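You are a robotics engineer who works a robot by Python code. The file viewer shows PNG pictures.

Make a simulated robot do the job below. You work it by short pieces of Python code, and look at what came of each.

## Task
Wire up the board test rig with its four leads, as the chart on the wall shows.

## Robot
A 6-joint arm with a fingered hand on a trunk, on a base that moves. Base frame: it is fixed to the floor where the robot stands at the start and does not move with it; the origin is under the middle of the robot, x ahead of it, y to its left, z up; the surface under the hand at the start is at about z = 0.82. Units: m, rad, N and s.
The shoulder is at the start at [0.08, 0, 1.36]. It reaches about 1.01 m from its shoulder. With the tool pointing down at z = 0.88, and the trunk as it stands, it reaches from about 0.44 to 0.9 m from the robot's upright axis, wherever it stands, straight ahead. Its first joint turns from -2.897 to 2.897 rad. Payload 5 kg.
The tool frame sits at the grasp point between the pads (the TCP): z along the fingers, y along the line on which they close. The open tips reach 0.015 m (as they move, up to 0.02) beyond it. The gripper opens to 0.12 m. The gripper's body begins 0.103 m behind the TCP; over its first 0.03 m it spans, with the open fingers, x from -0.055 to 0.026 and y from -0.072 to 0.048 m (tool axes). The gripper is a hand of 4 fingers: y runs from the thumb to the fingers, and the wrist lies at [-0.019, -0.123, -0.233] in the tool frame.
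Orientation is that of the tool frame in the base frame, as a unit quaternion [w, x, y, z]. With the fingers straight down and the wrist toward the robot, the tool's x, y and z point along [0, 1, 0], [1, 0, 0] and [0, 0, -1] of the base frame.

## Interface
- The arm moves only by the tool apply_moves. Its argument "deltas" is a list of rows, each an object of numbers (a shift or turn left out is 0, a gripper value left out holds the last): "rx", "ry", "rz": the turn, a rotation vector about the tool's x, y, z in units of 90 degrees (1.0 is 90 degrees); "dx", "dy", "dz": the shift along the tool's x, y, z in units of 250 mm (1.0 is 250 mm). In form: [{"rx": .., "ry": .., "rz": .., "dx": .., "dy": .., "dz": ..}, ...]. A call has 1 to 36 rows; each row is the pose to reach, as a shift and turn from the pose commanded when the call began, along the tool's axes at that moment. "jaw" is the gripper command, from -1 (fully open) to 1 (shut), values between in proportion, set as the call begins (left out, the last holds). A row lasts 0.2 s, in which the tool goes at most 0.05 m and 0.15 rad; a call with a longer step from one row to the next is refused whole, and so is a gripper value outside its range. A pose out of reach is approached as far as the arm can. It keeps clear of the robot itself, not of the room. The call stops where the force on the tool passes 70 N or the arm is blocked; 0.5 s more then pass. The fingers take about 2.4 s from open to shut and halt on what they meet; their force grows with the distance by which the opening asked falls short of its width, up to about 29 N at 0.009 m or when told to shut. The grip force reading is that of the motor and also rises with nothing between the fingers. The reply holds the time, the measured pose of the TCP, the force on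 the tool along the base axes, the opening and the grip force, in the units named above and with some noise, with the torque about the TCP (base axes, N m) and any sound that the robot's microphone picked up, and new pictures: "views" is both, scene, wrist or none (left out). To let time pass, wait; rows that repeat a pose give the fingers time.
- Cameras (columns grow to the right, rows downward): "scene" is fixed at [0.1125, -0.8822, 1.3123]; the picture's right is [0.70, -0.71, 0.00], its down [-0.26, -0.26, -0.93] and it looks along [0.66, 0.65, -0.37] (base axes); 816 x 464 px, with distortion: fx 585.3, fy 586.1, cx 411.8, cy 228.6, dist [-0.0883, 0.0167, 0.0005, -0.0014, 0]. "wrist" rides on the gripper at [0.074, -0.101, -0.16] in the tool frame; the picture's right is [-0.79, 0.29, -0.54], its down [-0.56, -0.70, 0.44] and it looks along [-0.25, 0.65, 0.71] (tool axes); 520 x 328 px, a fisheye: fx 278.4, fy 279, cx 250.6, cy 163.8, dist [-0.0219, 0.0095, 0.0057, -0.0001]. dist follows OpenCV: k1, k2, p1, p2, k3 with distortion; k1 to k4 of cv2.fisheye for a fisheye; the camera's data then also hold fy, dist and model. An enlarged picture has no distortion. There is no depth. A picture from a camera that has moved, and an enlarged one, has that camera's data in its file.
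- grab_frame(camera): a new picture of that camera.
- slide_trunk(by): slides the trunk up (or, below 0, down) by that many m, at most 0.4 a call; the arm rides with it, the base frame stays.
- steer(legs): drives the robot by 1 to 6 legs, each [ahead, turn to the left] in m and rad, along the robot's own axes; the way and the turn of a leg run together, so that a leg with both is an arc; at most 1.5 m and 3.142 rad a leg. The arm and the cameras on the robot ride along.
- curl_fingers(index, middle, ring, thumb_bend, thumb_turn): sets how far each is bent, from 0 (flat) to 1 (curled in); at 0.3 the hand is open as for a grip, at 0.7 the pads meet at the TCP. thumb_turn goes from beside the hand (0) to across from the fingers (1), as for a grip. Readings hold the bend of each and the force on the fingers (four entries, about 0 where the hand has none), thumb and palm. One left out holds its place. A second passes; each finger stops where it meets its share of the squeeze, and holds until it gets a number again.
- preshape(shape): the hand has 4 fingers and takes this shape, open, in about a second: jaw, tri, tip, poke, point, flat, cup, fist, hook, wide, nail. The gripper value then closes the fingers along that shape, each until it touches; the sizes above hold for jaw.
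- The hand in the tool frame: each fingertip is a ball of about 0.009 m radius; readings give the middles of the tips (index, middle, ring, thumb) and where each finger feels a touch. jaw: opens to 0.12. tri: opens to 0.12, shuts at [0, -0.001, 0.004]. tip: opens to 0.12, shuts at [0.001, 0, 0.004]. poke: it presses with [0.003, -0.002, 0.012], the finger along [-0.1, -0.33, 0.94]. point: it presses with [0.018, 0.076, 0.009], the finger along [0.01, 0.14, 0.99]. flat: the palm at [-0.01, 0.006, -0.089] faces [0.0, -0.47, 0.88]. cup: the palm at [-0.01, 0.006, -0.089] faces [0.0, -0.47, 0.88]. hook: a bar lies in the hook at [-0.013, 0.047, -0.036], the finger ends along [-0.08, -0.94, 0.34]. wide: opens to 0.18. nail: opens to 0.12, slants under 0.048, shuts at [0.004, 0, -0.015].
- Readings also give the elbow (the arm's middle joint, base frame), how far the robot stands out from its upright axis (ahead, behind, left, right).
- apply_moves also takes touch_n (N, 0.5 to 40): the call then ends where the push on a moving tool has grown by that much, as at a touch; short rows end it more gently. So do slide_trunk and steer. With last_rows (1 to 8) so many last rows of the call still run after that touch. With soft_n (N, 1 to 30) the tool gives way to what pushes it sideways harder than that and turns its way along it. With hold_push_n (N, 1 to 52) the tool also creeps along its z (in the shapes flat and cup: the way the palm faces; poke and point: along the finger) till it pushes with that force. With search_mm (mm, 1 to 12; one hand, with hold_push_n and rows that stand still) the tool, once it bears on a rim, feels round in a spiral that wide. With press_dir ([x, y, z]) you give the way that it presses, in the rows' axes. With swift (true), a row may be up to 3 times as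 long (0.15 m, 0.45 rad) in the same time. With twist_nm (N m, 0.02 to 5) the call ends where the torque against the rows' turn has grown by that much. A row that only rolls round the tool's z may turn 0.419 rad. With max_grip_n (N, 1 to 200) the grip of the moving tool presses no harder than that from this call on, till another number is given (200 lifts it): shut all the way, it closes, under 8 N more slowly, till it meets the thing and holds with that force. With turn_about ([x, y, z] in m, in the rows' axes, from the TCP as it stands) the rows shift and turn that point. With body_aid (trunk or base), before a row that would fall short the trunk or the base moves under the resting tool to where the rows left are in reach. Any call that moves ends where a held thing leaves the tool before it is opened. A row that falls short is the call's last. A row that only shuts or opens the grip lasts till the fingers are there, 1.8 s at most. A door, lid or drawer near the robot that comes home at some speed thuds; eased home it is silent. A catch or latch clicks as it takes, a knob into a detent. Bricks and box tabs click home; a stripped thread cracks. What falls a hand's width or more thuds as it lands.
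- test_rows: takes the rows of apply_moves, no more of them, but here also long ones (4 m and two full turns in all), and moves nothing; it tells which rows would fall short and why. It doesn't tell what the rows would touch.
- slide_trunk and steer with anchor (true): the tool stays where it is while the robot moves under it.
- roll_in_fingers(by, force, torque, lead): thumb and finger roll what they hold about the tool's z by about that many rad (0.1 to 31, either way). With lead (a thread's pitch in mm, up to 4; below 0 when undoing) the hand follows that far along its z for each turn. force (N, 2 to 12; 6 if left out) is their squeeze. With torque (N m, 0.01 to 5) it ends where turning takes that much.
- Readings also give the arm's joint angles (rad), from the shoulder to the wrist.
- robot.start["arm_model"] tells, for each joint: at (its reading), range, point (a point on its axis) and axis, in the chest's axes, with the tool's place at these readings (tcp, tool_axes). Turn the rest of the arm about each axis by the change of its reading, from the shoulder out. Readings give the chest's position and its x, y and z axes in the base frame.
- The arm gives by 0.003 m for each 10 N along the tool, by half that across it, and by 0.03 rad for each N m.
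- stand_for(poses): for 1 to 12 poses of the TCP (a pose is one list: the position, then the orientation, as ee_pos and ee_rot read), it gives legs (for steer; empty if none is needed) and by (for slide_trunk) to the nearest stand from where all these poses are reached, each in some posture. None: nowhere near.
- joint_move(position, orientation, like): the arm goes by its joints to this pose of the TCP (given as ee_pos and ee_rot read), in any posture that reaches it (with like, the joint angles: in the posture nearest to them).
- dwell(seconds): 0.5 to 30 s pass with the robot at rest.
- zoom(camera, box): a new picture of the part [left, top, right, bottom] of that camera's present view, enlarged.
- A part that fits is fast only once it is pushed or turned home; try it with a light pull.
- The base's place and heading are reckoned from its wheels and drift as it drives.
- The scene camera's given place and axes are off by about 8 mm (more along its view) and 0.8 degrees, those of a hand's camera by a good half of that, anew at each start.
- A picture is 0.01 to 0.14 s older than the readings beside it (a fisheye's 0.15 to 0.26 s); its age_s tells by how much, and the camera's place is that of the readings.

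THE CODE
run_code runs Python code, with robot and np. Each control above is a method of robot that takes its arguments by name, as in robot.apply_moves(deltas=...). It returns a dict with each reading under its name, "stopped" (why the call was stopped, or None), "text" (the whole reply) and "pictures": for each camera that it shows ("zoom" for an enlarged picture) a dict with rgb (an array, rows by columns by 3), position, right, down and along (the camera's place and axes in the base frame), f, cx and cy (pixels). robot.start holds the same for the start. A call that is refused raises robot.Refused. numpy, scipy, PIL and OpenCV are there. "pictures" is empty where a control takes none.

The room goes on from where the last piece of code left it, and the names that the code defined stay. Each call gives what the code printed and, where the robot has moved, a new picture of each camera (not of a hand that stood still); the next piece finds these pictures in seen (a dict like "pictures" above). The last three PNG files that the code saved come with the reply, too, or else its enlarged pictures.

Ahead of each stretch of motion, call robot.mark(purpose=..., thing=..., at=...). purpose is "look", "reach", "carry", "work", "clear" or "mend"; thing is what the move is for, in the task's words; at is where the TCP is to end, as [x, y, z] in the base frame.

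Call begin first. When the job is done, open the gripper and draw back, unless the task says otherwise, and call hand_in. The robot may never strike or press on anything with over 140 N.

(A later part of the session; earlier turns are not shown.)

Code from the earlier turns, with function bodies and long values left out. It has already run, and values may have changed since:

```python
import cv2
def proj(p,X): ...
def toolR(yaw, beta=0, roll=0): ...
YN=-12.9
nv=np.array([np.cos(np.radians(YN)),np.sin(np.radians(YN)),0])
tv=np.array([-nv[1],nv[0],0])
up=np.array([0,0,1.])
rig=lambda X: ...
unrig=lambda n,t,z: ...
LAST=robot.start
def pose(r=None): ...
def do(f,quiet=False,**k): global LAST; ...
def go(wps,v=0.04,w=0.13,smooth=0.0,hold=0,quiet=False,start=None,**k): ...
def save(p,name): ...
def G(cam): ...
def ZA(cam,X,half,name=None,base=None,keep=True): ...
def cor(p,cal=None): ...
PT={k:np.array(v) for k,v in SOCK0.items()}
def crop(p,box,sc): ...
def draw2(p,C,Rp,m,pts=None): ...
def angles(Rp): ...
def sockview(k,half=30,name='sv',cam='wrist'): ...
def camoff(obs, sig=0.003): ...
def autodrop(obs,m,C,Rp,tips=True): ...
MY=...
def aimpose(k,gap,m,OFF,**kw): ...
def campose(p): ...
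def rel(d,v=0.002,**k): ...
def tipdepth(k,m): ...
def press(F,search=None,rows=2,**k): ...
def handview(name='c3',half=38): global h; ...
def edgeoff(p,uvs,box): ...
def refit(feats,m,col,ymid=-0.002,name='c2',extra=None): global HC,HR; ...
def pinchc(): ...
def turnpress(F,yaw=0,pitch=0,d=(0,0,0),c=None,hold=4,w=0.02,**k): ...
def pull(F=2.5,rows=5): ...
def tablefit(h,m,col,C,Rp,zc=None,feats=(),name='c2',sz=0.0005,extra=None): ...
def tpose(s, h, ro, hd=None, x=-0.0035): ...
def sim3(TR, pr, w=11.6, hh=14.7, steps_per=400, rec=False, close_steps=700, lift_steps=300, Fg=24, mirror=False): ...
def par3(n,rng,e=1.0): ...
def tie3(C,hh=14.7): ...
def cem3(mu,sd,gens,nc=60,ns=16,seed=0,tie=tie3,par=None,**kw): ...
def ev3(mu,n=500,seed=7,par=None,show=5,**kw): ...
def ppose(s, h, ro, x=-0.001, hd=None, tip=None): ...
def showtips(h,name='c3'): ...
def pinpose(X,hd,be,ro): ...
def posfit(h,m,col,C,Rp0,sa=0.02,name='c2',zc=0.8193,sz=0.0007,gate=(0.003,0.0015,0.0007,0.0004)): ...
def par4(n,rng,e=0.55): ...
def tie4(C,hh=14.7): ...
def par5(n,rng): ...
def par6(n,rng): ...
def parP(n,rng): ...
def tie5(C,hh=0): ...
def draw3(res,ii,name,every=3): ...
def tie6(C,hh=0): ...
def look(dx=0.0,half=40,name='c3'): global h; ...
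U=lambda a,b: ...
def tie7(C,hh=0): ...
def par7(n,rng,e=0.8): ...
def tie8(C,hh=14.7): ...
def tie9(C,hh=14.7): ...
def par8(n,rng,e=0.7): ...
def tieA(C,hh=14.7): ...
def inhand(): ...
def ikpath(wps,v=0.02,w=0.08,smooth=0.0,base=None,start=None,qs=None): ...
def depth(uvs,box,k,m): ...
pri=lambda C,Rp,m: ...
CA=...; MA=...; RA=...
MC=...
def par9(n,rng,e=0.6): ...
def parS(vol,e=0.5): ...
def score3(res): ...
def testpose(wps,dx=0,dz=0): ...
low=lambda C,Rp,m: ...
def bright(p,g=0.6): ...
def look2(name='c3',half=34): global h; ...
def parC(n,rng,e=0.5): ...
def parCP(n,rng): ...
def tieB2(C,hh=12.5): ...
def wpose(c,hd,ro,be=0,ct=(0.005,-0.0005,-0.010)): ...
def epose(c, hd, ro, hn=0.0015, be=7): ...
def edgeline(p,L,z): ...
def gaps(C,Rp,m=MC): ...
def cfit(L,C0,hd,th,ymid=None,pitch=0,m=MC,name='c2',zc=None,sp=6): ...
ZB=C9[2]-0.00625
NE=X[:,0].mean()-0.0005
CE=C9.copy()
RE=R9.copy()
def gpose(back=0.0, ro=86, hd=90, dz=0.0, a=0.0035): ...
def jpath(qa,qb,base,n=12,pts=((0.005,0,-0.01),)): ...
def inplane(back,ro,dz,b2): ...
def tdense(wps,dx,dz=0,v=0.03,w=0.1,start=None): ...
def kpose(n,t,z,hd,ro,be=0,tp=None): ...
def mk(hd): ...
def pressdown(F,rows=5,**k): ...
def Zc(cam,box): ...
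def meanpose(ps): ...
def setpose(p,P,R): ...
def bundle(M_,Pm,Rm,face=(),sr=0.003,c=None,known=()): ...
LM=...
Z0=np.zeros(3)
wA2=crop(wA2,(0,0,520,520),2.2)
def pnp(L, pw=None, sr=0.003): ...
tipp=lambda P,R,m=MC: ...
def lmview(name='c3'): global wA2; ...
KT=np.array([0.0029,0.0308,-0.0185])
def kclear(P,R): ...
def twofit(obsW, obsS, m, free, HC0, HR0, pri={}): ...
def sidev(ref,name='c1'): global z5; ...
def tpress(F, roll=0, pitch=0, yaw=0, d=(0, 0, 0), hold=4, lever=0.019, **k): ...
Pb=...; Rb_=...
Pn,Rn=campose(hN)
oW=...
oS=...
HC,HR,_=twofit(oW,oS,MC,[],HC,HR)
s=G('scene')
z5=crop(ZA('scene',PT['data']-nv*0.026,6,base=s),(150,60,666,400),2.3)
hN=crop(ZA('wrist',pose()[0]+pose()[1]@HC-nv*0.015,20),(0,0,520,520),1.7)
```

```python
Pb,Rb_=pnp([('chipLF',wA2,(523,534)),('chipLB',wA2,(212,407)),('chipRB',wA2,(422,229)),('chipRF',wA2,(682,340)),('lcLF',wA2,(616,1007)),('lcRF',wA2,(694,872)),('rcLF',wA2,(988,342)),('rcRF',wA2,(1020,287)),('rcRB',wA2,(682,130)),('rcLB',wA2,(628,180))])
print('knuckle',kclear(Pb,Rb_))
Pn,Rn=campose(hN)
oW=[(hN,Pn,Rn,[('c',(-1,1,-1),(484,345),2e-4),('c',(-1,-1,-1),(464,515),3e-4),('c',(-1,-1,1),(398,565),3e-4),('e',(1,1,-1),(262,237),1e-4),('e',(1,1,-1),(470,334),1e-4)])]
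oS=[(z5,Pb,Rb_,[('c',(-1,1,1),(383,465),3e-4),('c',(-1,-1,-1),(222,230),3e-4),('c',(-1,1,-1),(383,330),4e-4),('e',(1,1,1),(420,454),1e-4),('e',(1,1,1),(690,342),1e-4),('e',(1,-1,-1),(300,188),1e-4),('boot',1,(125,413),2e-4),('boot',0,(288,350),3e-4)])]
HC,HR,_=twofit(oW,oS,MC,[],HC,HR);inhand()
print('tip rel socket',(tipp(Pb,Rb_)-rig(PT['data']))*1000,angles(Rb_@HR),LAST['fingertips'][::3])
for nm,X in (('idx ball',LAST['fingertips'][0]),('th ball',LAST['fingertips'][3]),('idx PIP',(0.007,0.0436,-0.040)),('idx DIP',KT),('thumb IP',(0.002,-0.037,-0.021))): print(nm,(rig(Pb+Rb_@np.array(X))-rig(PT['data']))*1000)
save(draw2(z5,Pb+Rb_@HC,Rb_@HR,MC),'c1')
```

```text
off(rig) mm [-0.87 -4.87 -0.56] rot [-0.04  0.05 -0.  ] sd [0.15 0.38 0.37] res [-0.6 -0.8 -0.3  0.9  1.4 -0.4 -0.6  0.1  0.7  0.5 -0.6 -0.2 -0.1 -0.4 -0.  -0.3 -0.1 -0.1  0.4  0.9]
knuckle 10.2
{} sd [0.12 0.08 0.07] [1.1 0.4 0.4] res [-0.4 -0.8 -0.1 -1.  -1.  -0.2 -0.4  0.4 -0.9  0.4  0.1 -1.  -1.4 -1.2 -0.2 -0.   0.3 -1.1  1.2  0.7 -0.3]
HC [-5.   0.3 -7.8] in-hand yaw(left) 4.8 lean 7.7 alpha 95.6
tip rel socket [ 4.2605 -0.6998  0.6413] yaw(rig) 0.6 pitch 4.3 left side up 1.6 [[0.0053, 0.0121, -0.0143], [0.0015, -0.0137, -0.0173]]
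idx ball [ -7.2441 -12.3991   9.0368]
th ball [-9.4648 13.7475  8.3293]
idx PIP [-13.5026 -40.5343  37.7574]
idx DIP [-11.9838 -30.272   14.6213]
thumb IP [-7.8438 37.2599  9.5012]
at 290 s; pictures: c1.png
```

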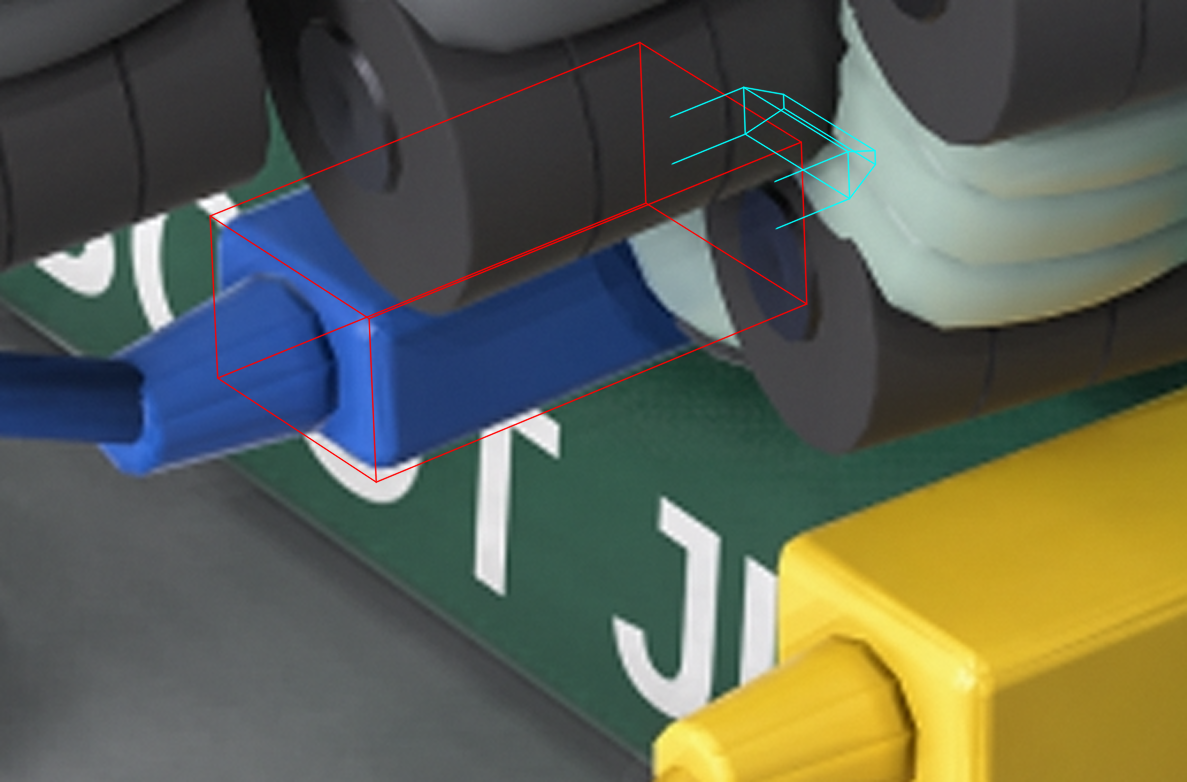

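```python
robot.mark(purpose='mend',thing='small blue plug, new hold behind its body',at=[float(x) for x in pose()[0]-nv*0.027-up*0.009])
r=tpress(3,roll=2,d=(0,0,0.001),hold=3,lever=0.008)
r=do(robot.apply_moves,deltas=[{}]*3,jaw=0.72)
print(LAST['finger forces'],LAST['fingertips'][::3],LAST.get('touch'))
s=G('scene');z5=crop(ZA('scene',PT['data']-nv*0.026,6,base=s),(150,60,666,400),2.3);save(draw2(z5,Pb+Rb_@HC,Rb_@HR,MC),'c1')
```

```text
t 291.9 stop None rig [ 0.8303 -0.1891  0.8516] F(rig) [-2.2 -0.6  2.3] M [0.08, -0.06, 0.06] open 0.0056 grip 20.5 q [0.332, 0.675, 0.0, 1.054, -0.778, -1.489, 1.574]
   > mean force: [-2.85, -0.67, 2.11]
   > touch: [[0.0017, 0.006, -0.0076], -, -, [0.001, -0.008, -0.0093]]
   > joints allow a turn about the tool's z of: [0.524, -3.142]
moved [-1.5 -1.1  0. ] [18.0, 0.0, 0.0, 0.1, 20.9, 0.0] [[0.0053, 0.0121, -0.0143], [0.0029, -0.0145, -0.0173]] [[0.0017, 0.006, -0.0076], None, None, [0.001, -0.008, -0.0093]]
t 293.7 stop None rig [ 0.8315 -0.1882  0.8506] F(rig) [-3.7 -0.1  0.2] M [-0.01, -0.06, 0.16] open 0.0184 grip 0.1 q [0.332, 0.677, 0.0, 1.049, -0.778, -1.485, 1.574]
   > mean force: [-2.79, -0.35, 0.78]
   > touch: [-, -, -, [0.011, -0.0207, -0.0144]]
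   > joints allow a turn about the tool's z of: [0.524, -3.142]
[0.0, 0.1, 0.0, 0.0, 3.8, 0.0] [[0.0038, 0.0177, -0.0141], [0.002, -0.0197, -0.0163]] [None, None, None, [0.011, -0.0207, -0.0144]]
at 294 s; pictures: scene, wrist, c1.png
```

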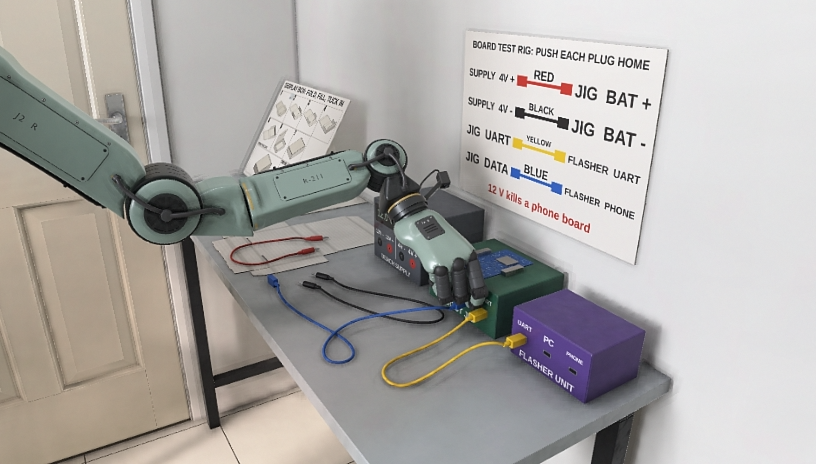

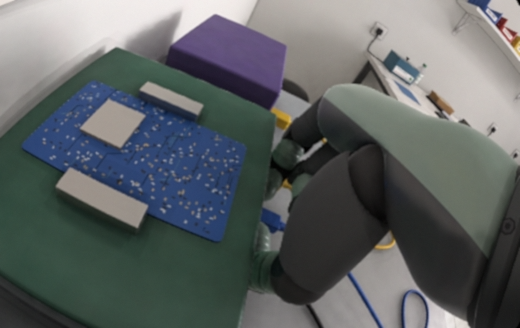

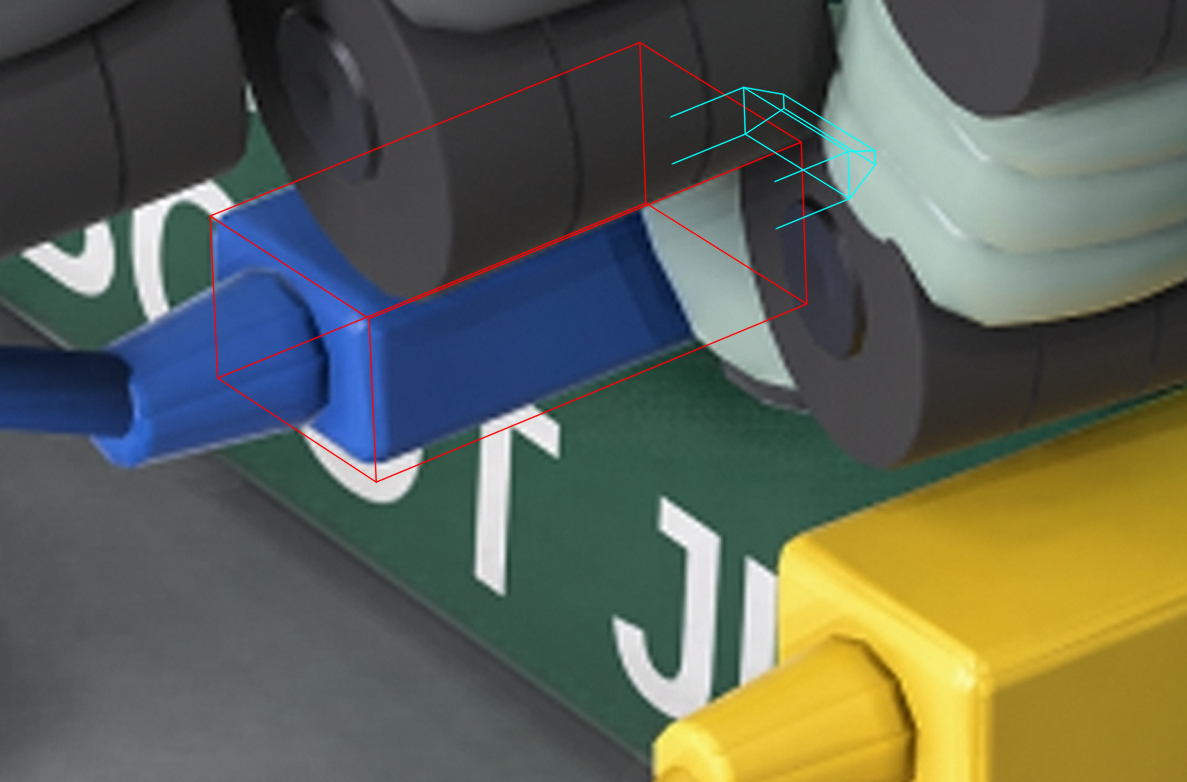

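```python
OFF=unrig(-0.0008,-0.0047,-0.0005)
P,R=pose();Pt_,Rt_=P+OFF,R
print('hand yaw, lean, roll',np.degrees([np.arctan2(R[:,0]@tv,R[:,0]@nv),np.arcsin(R[2,0]),np.arcsin(R[2,1])]))
MB=np.array([0.0042,-0.0002,-0.0158])
def bpose(k,dn,dt,dz,yaw,be,ro):
    R=toolR(YN+yaw,be,-ro);return PT[k]+unrig(dn,dt,dz)-R@MB,R
print((rig(Pt_+Rt_@MB)-rig(PT['data']))*1000)
wa=[bpose('data',-0.016,0.0,0.0095,-3.5,11,11),bpose('data',-0.034,0.0,0.009,-3.5,10,13)]
wb=[bpose('data',-0.0362,-0.0005,-0.001,-3.5,9,14)]
print([kclear(*w_) for w_ in wa+wb]);ikpath([(p_-OFF,R_) for p_,R_ in wa+wb])
r=go(wa,v=0.005,w=0.03,start=(Pt_,Rt_))
r=go(wb,v=0.0025,w=0.03,start=wa[-1],jaw=0.84,hold=1,touch_n=3);cur=wb[-1]
print(LAST['finger forces'],LAST['fingertips'][::3],LAST.get('touch'))
s=G('scene');z5=crop(ZA('scene',PT['data']-nv*0.030,9,base=s),(60,30,756,430),1.7);save(draw2(z5,Pb+Rb_@HC,Rb_@HR,MC),'c1')
hN=crop(ZA('wrist',pinchc(),34),(0,0,520,520),1.7);save(hN,'c2')
```

```text
hand yaw, lean, roll [-2.6676 12.6195  7.9736]
[-7.8734  1.4866  8.9478]
[13.3, 17.9, 14.6]
rows 4 maxerr 0.0000 qmin [ 0.31  0.62  0.    1.05 -0.88 -1.52  1.53] qmax [ 0.33  0.67  0.    1.12 -0.8  -1.49  1.56] maxstep 0.04 elbow low z,n [1.023 0.415]
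t 295.6 stop None rig [ 0.8056 -0.1913  0.8506] F(rig) [ 0.6  0.1 -0.6] M [-0.01, 0.02, 0.0] open 0.0164 grip 0.0 q [0.312, 0.62, 0.0, 1.124, -0.864, -1.529, 1.527]
   > joints allow a turn about the tool's z of: [0.698, -3.316]
t 297.1 stop None rig [ 0.8018 -0.1914  0.8408] F(rig) [ 0.2  0.6 -0.2] M [-0.04, 0.01, 0.0] open 0.0103 grip 0.0 q [0.305, 0.627, 0.0, 1.077, -0.892, -1.52, 1.557]
   > joints allow a turn about the tool's z of: [0.698, -3.316]
[0.0, 0.0, 0.1, 0.0, 0.0, 0.0] [[0.0051, 0.0142, -0.0153], [0.003, -0.0152, -0.0165]] None
at 297 s; pictures: scene, wrist, c1.png, c2.png
```

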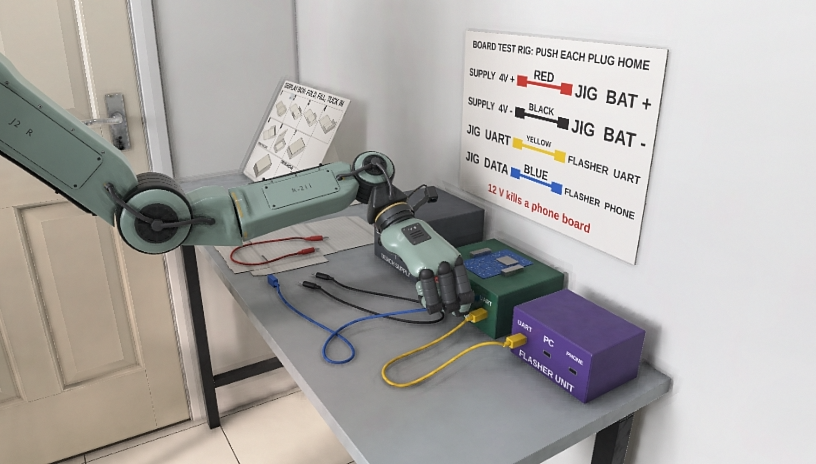

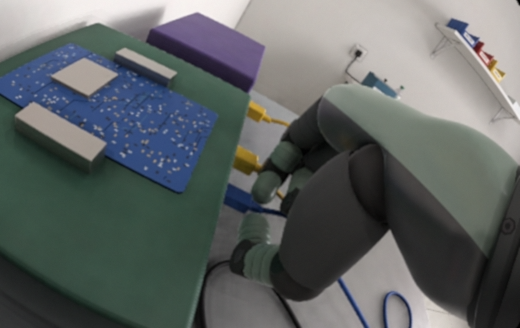

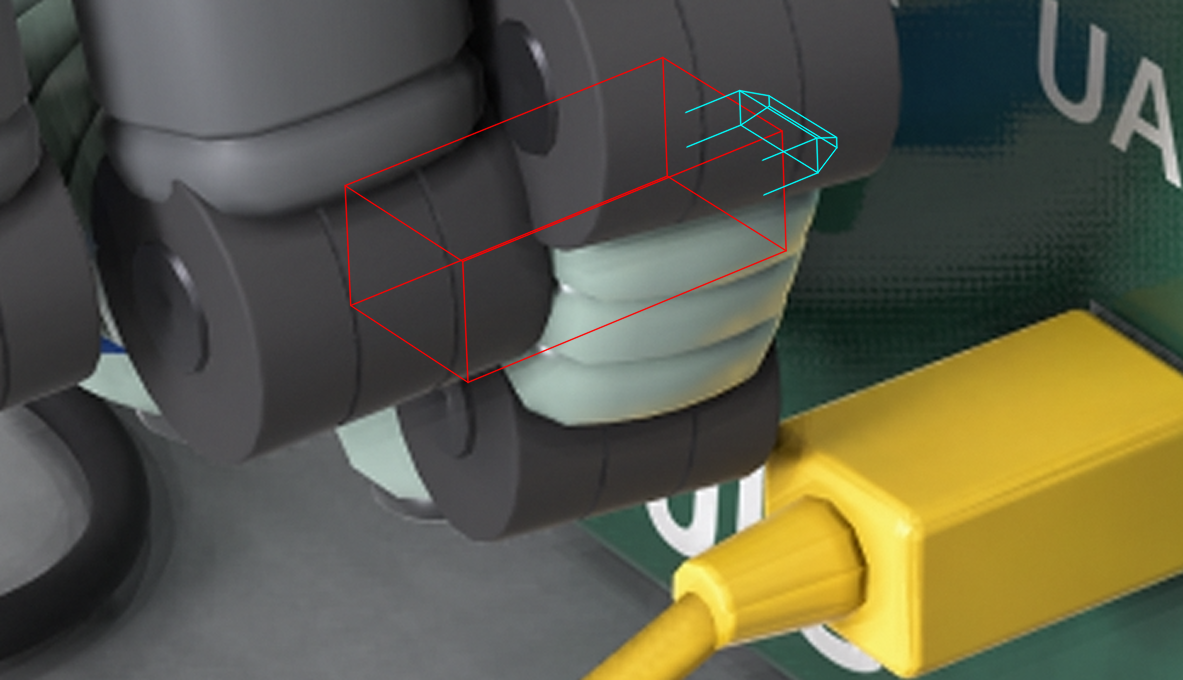

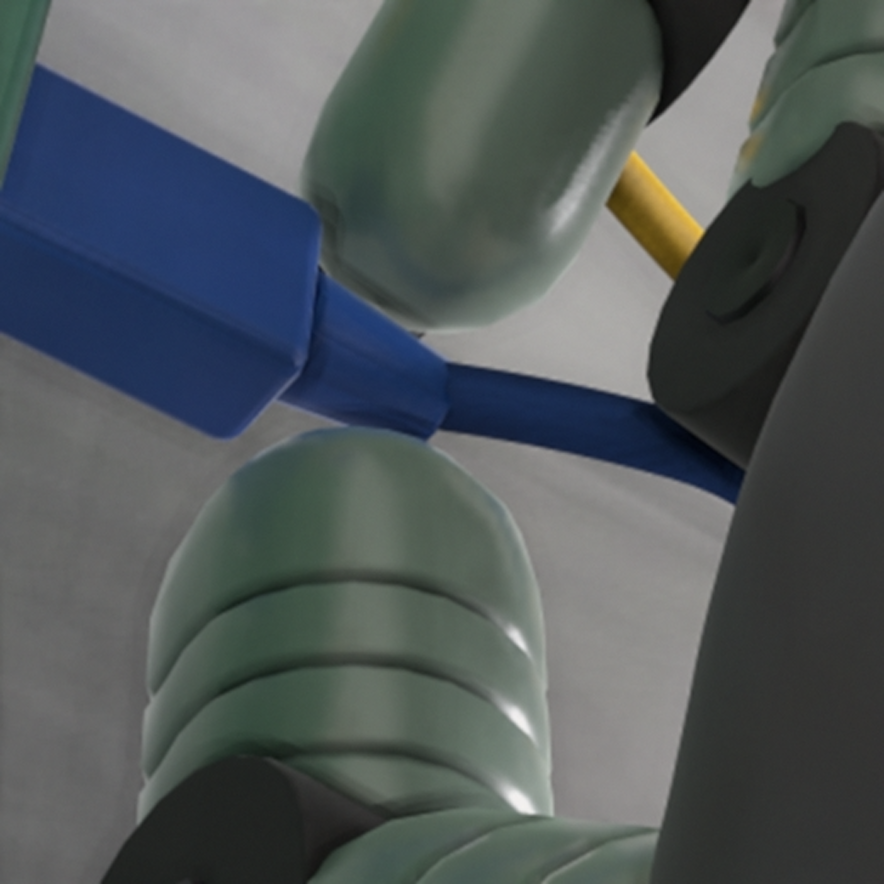

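```python
CS,RS=Pb+Rb_@HC,Rb_@HR
lmview('c3')
def autolm(p,P,R,keys=('chipLF','chipLB','chipRB','chipRF','lcLF','lcRF','rcLF','rcRF','rcRB','rcLB')):
    pc=cor(setpose(p,P,R));im=p['rgb'].copy()
    for k in keys: u,v=proj(pc,LM[k]);cv2.circle(im,(int(u),int(v)),3,(255,0,0),-1)
    return im
P,R=campose(wA2);save(dict(rgb=autolm(wA2,P+OFF,R)),'c3')
save(draw2(setpose(hN,P+OFF,R),CS,RS,MC),'c2')
for i in (0,3): print((RS.T@(P+OFF+R@np.array(LAST['fingertips'][i])-CS)*1000).round(1))
```

```text
[-19.4  13.5  -2.8]
[-19.8 -15.4   2.7]
at 297 s; pictures: c3.png, c2.png
```

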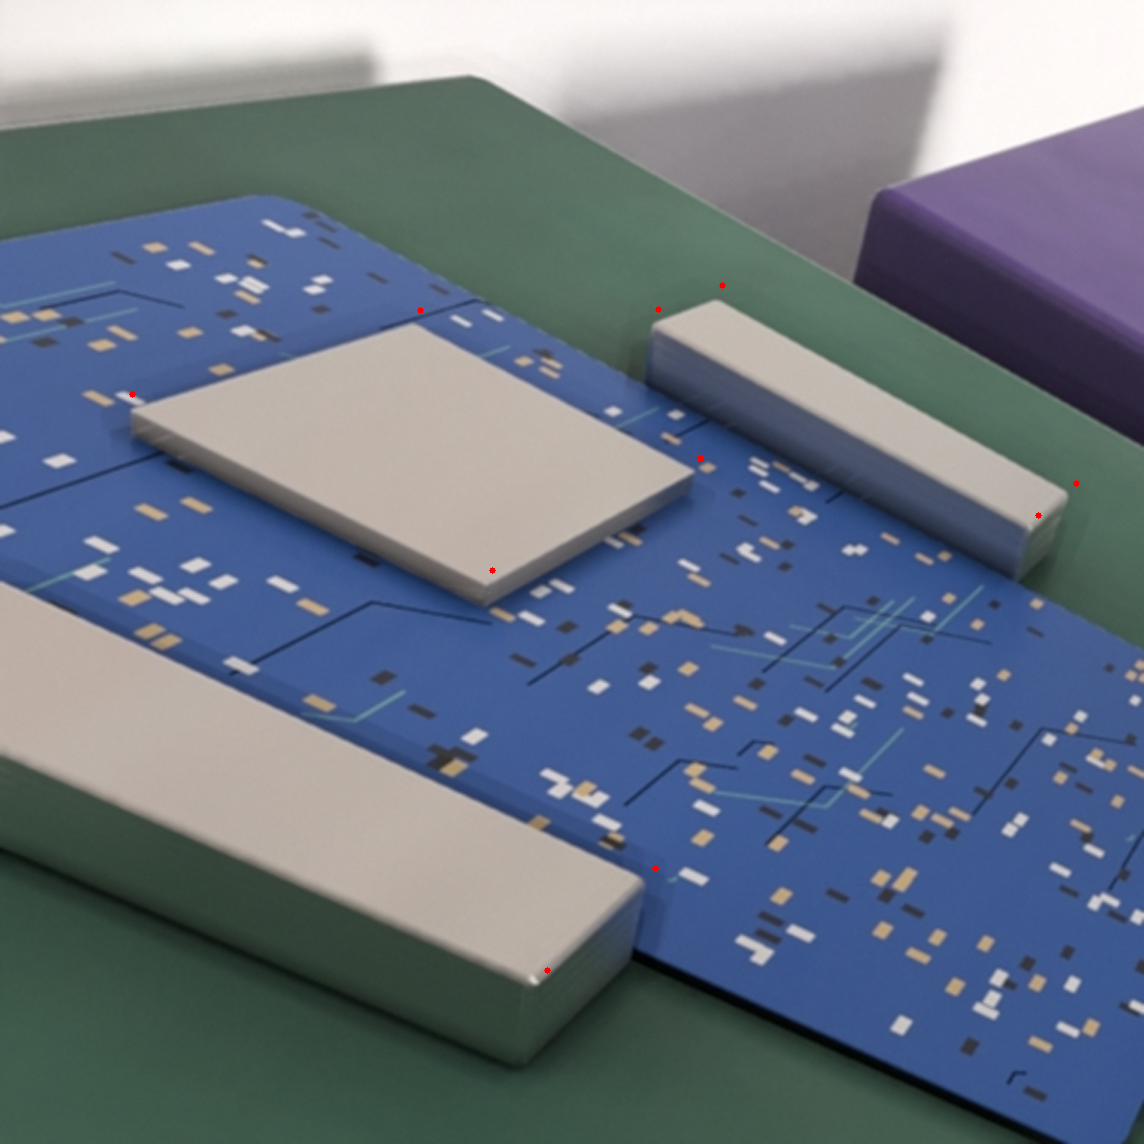

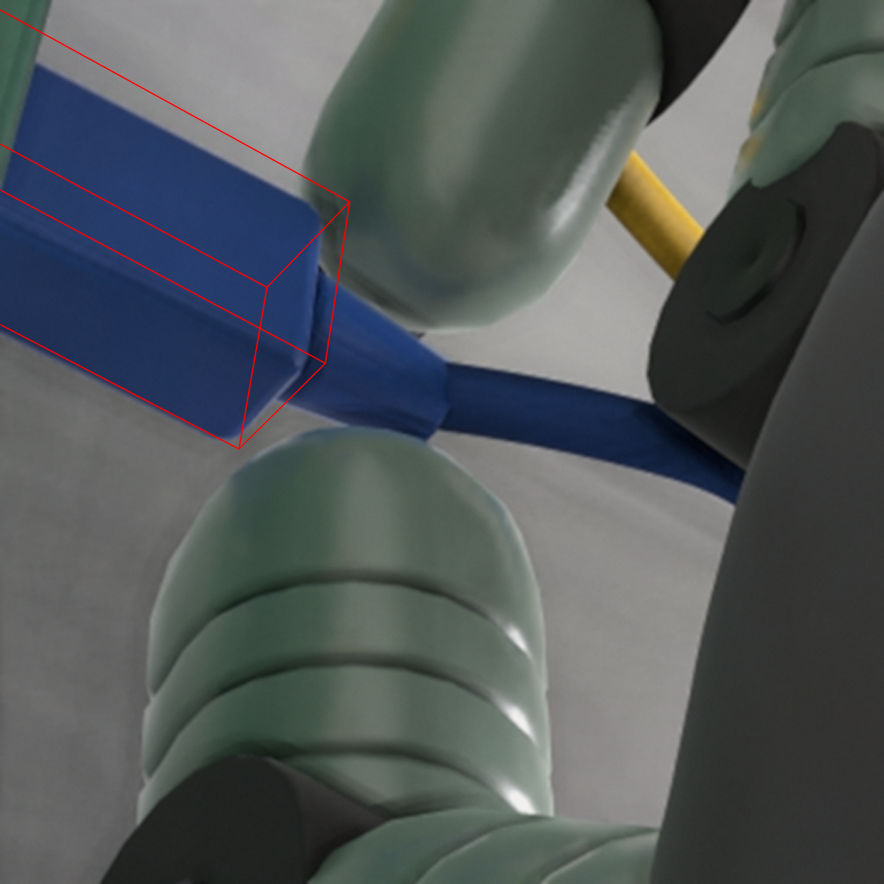

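```python
s=G('scene');save(s,'c0')
z5=crop(ZA('scene',CS,14,base=s),(0,0,816,459),1.5);save(z5,'c1')
w=G('wrist');h=crop(ZA('wrist',CS-nv*0.008,45,base=w),(0,0,520,520),1.7);save(h,'c3')
print(rig(CS),MB,OFF,rig(OFF))
print(cur, pose())
```

```text
[ 0.8244 -0.1929  0.8565] [ 0.0042 -0.0002 -0.0158] [-0.0018 -0.0044 -0.0005] [-0.0008 -0.0047 -0.0005]
(array([ 0.7372, -0.3704,  0.8406]), array([[ 0.9582, -0.274 ,  0.0826],
       [-0.2426, -0.9308, -0.2734],
       [ 0.1518,  0.2419, -0.9583]])) (array([ 0.7388, -0.3656,  0.8408]), array([[ 0.9566, -0.2804,  0.0795],
       [-0.2488, -0.9276, -0.2786],
       [ 0.1518,  0.2467, -0.9571]]))
at 297 s; pictures: c0.png, c1.png, c3.png
```

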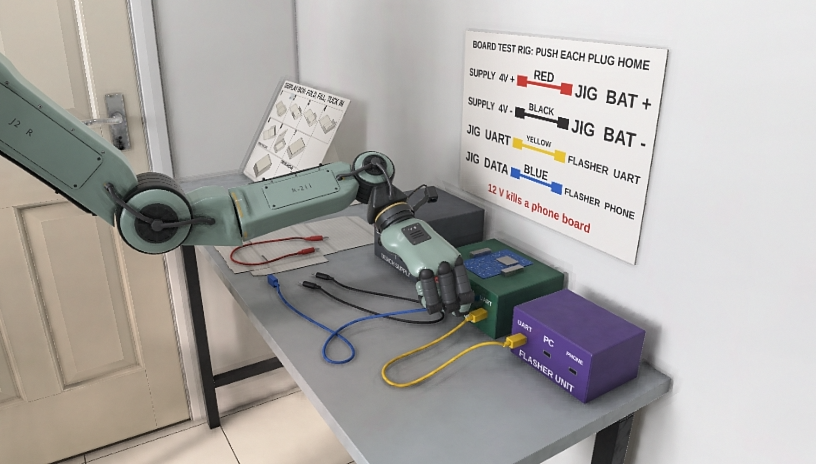

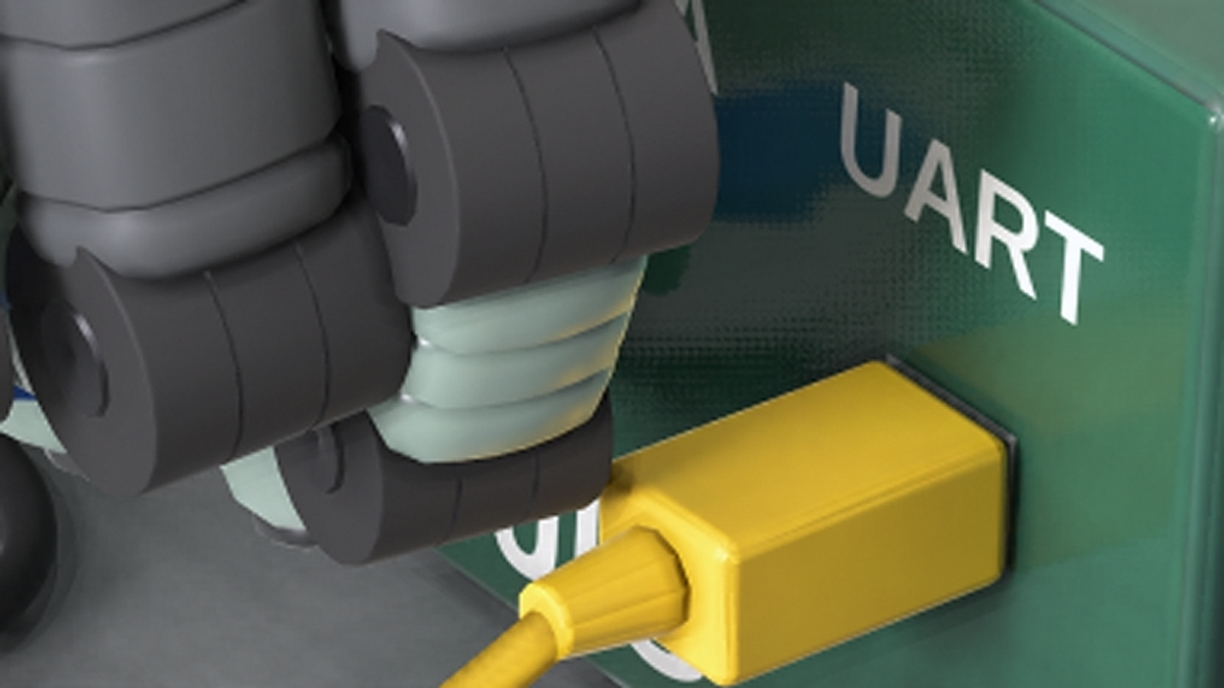

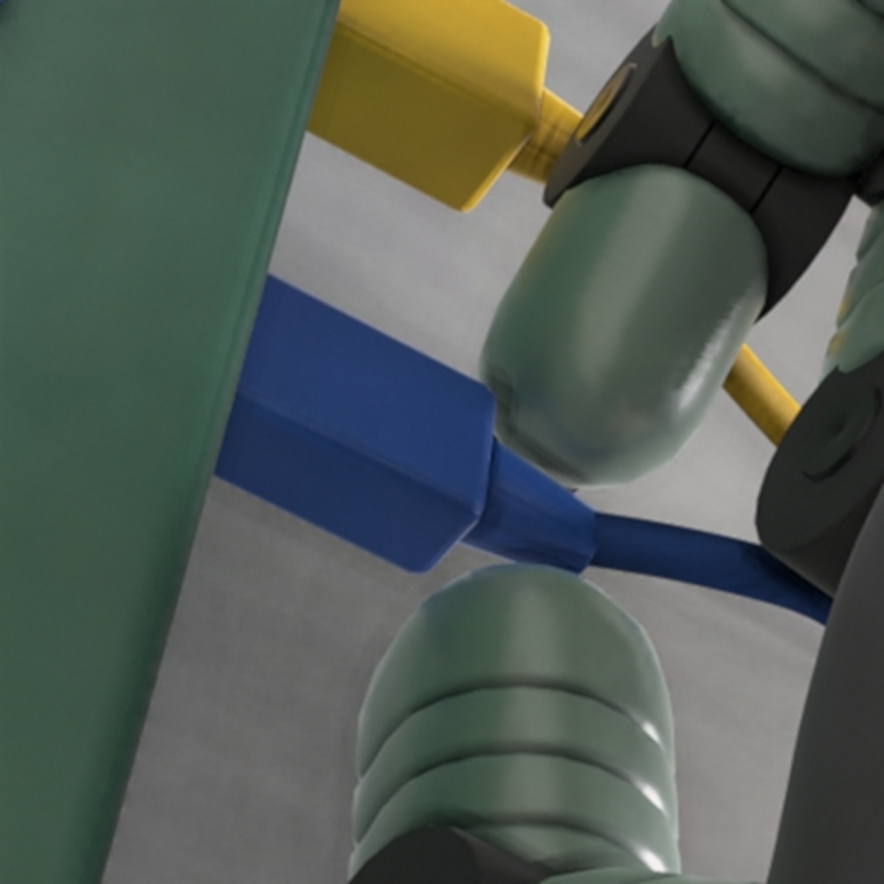

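```python
robot.mark(purpose='work',thing='small blue plug into JIG DATA',at=[float(x) for x in pose()[0]+nv*0.003])
r=do(robot.apply_moves,deltas=[{}],jaw=1,max_grip_n=12)
print(r['finger forces'],r['fingertips'][::3],r.get('touch'))
w=G('wrist');h=crop(ZA('wrist',CS-nv*0.008,45,base=w),(0,0,520,520),1.7);save(h,'c3')
```

```text
t 298.4 stop None rig [ 0.8014 -0.1915  0.8403] F(rig) [-0.5 -0.6  1.3] M [0.0, -0.01, -0.02] open 0.0029 grip 5.2 q [0.305, 0.625, 0.0, 1.077, -0.892, -1.518, 1.557]
   > mean force: [-0.37, 0.22, 0.25]
   > touch: [[0.0058, 0.0044, -0.0148], -, -, [0.0041, -0.0027, -0.0151]]
   > joints allow a turn about the tool's z of: [0.698, -3.316]
[4.1, 0.0, 0.1, 0.0, 3.8, 0.0] [[0.0046, 0.0102, -0.0154], [0.003, -0.0115, -0.0178]] [[0.0058, 0.0044, -0.0148], None, None, [0.0041, -0.0027, -0.0151]]
at 298 s; pictures: scene, wrist, c3.png
```

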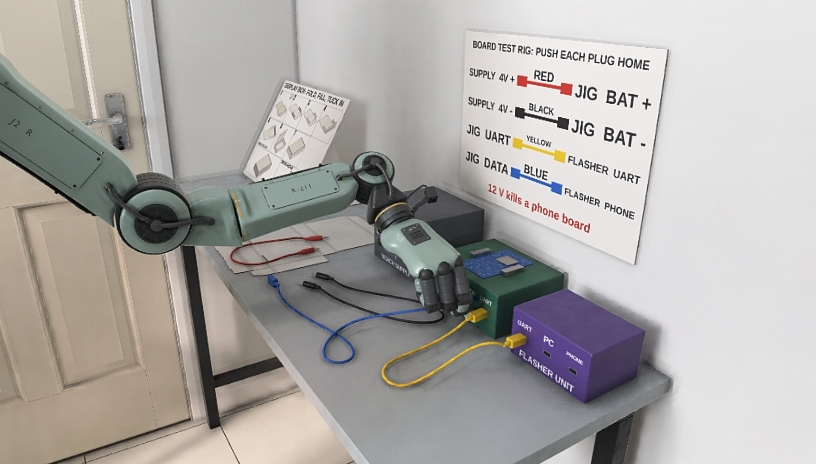

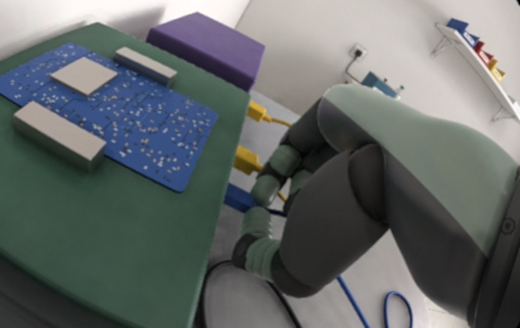

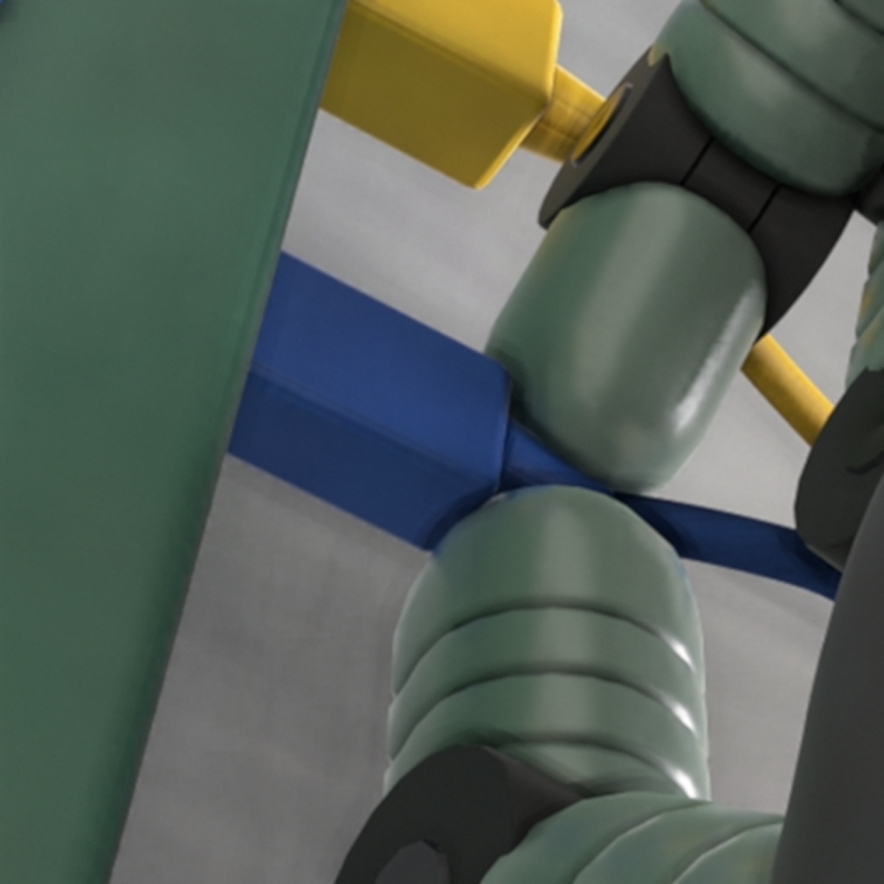

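```python
r=tpress(9,d=(0,0,0.0008),hold=6,max_grip_n=20)
print(r['text'][-400:])
w=G('wrist');h=crop(ZA('wrist',CS-nv*0.008,45,base=w),(0,0,520,520),1.7);save(h,'c3')
```

```text
t 300.2 stop None rig [ 0.8048 -0.1925  0.8416] F(rig) [-5.2 -1.1 -0.8] M [0.0, -0.05, 0.03] open 0.0011 grip 19.3 q [0.307, 0.635, 0.0, 1.058, -0.892, -1.515, 1.566]
   > mean force: [-6.8, 0.55, 0.51]
   > touch: [[0.0057, 0.0034, -0.0149], -, -, [0.0034, -0.0016, -0.0165]]
   > joints allow a turn about the tool's z of: [0.524, -3.142]
   > heard: snap
moved [ 3.4 -1.   1.3] [16.8, 0.1, 0.0, 0.0, 15.6, 0.0] [[0.0049, 0.0094, -0.0155], [0.0026, -0.009, -0.0177]] [[0.0057, 0.0034, -0.0149], None, None, [0.0034, -0.0016, -0.0165]]
.635, 0.0, 1.058, -0.892, -1.515, 1.566]
elbow: [0.4141, -0.082, 1.0265]
joints allow a turn about the tool's z of: [0.524, -3.142]
trunk travel left (down, up): [-0.611, 0.229]
robot x, y, heading: [0.0753, 0.0017, 0.004]
stands out: [0.776, 0.296, 0.338, 0.421]
chest position: [0.0724, 0.0017, 1.333]
chest axes: [[1.0, 0.0016, 0.0012], [-0.0016, 1.0, 0.0001], [-0.0012, -0.0001, 1.0]]
heard: snap
at 300 s; pictures: scene, wrist, c3.png
```

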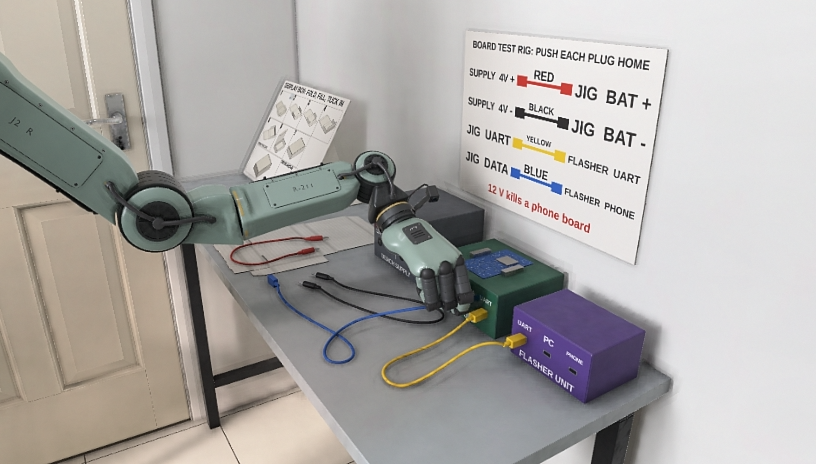

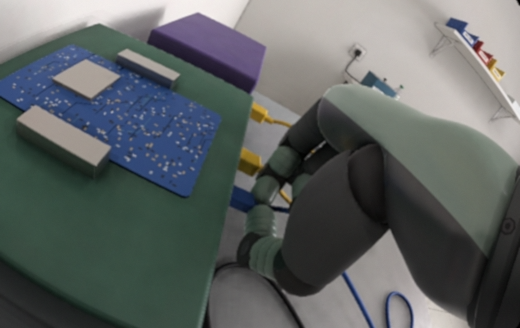

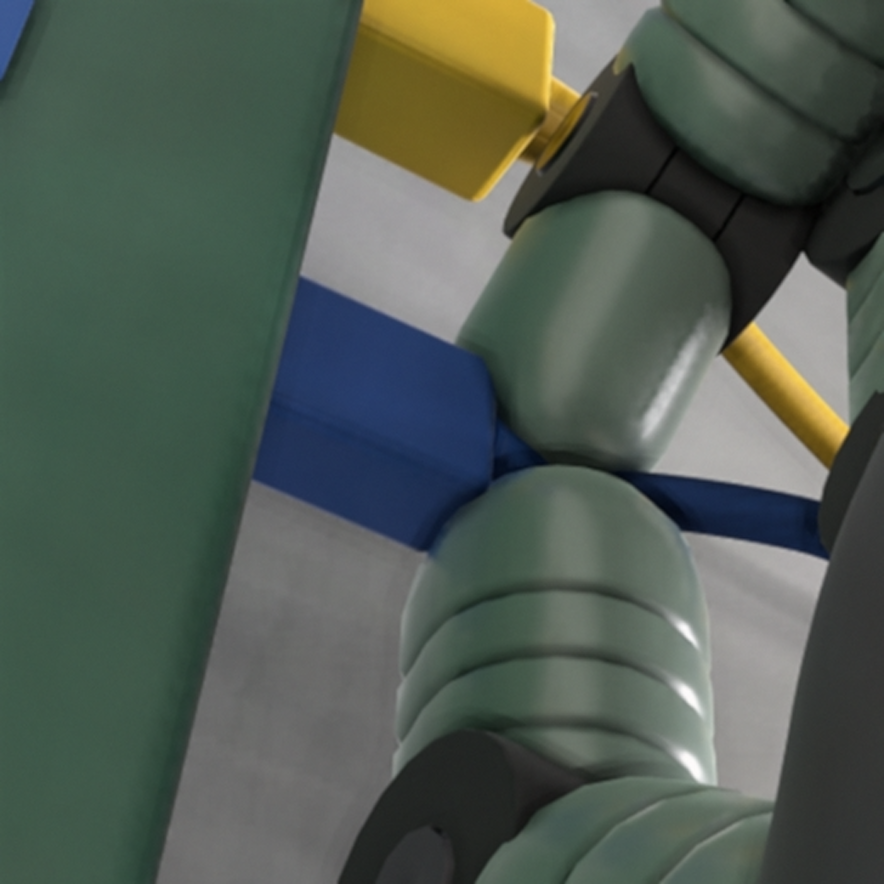

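```python
r=press(13,rows=4)
r=pull(2.5,rows=6)
w=G('wrist');h=crop(ZA('wrist',CS-nv*0.008,45,base=w),(0,0,520,520),1.7);save(h,'c3')
```

```text
t 301.1 stop None rig [ 0.806  -0.1924  0.8415] F(rig) [-11.3   0.2   0.5] M [-0.01, -0.17, 0.01] open 0.0011 grip 20.4 q [0.307, 0.642, 0.0, 1.047, -0.892, -1.513, 1.569]
   > mean force: [-8.9, 1.57, 0.59]
   > touch: [[0.0058, 0.0052, -0.0146], -, -, [0.0027, -0.0016, -0.0156]]
   > joints allow a turn about the tool's z of: [0.524, -3.142]
moved [ 1.2  0.1 -0.1] [16.8, 0.1, 0.0, 0.0, 16.6, 0.0] [[0.0049, 0.0094, -0.0155], [0.0009, -0.0076, -0.018]]
t 302.6 stop None rig [ 0.8038 -0.1912  0.8424] F(rig) [4.  0.1 0.4] M [0.03, 0.07, -0.01] open 0.0007 grip 20.3 q [0.305, 0.627, 0.0, 1.079, -0.89, -1.522, 1.555]
   > mean force: [0.97, -0.77, 0.46]
   > touch: [[0.0055, 0.0044, -0.0149], -, -, [0.0036, -0.0023, -0.0165]]
   > joints allow a turn about the tool's z of: [0.698, -3.316]
moved [-2.2  1.2  0.9] [[0.0049, 0.0094, -0.0155], [0.0014, -0.0093, -0.0182]]
at 303 s; pictures: scene, wrist, c3.png
```

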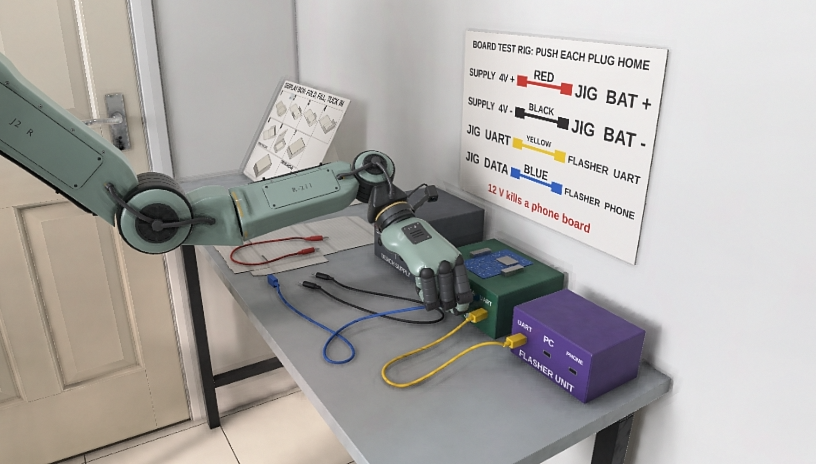

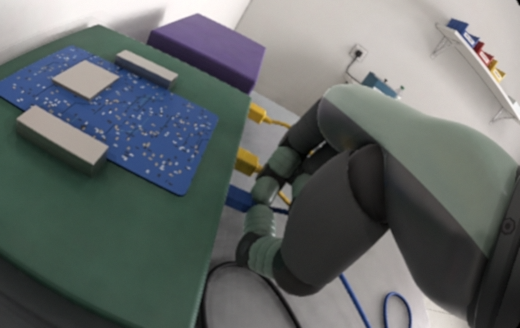

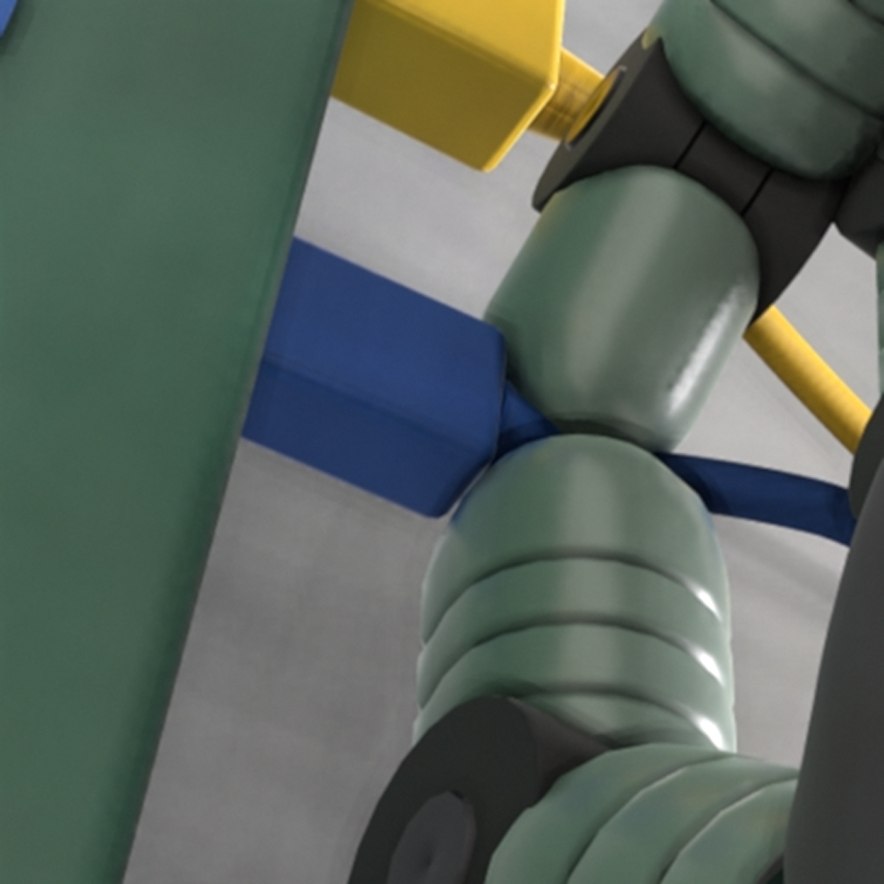

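```python
print(MA,MC,MY,rig(CA),RA,ZB,CE,RE,NE)
```

```text
{'L': np.float64(0.02553271997563229), 'W': np.float64(0.015563180442658404), 'H': np.float64(0.009503261767652194), 'r': 0.001, 'sW': 0.012, 'sH': 0.0045, 'sS': 0.009, 'sL': 0.011, 'cW': 0.0005, 'cH': 0.0013} {'L': np.float64(0.02568218194790502), 'W': np.float64(0.01240255848807943), 'H': np.float64(0.008817701568698662), 'r': 0.001, 'sW': np.float64(0.008012058018542614), 'sH': np.float64(0.002563967167289193), 'sS': np.float64(0.004453529920980534), 'sL': np.float64(0.006453529920980534), 'cW': 0.0005, 'cH': 0.0009, 'bL': np.float64(0.010078044383511354)} {'L': np.float64(0.025731096730087853), 'W': np.float64(0.014689390035956198), 'H': np.float64(0.011624119389923379), 'r': 0.001, 'sW': np.float64(0.011944149966378418), 'sH': np.float64(0.007857723963853305), 'sS': np.float64(0.011242988564284469), 'sL': np.float64(0.013236720507127204), 'cW': np.float64(0.0005466580041628783), 'cH': np.float64(0.002410756750230508)} [0.616  0.0994 0.8273] [[ 0.131   0.0021  0.9914]
 [ 0.9914 -0.0017 -0.131 ]
 [ 0.0014  1.     -0.0023]] 0.8200436735072233 [ 0.5583 -0.0356  0.8263] [[-0.1379 -0.0421  0.9896]
 [ 0.9902 -0.0266  0.1368]
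 [ 0.0206  0.9988  0.0454]] 0.5513025063653849
at 303 s; pictures: none, as the robot has not moved
```

```python
P,R=pose()
hdA=np.degrees(np.arctan2(RA[1,0],RA[0,0]));print(hdA-YN)
hov=epose(CA-OFF,hdA,0,0.030)
W=[(P+unrig(-0.008,0.002,0.030),R),(unrig(0.74,-0.11,0.90),toolR(YN+35,8,-6)),hov]
e,Q=ikpath(W,0.04,0.13,smooth=1.0)
print(tdense(W,0))
for hd in (95,110):
    pe=epose(unrig(0.552,0.09,0)-OFF,YN+hd,0);print(hd,ikpath([pe],0.02,0.1,start=hov,qs=Q[-1])[0])
    print(tdense(W+[pe],0,v=0.06,w=0.2))
```

```text
95.37389808004302
rows 16 maxerr 0.0000 qmin [ 0.21  0.    0.    1.14 -0.89 -1.57 -0.  ] qmax [ 0.34  0.62  0.    2.12  0.15 -1.47  1.51] maxstep 0.16 elbow low z,n [0.926 0.19 ]
(21, 'every row is in reach')
rows 6 maxerr 0.0000 qmin [ 0.22 -0.18  0.    2.13  0.15 -1.48 -0.04] qmax [ 0.24 -0.01  0.    2.22  0.16 -1.4  -0.01] maxstep 0.04 elbow low z,n [0.924 0.152]
95 3.7265216587764693e-10
(12, 'every row is in reach')
rows 5 maxerr 0.0000 qmin [ 0.23 -0.13  0.    2.13  0.18 -1.48 -0.34] qmax [ 0.33 -0.01  0.    2.17  0.36 -1.48 -0.05] maxstep 0.10 elbow low z,n [0.924 0.154]
110 1.2442438269206818e-09
(13, 'every row is in reach')
at 303 s; pictures: scene, wrist
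```

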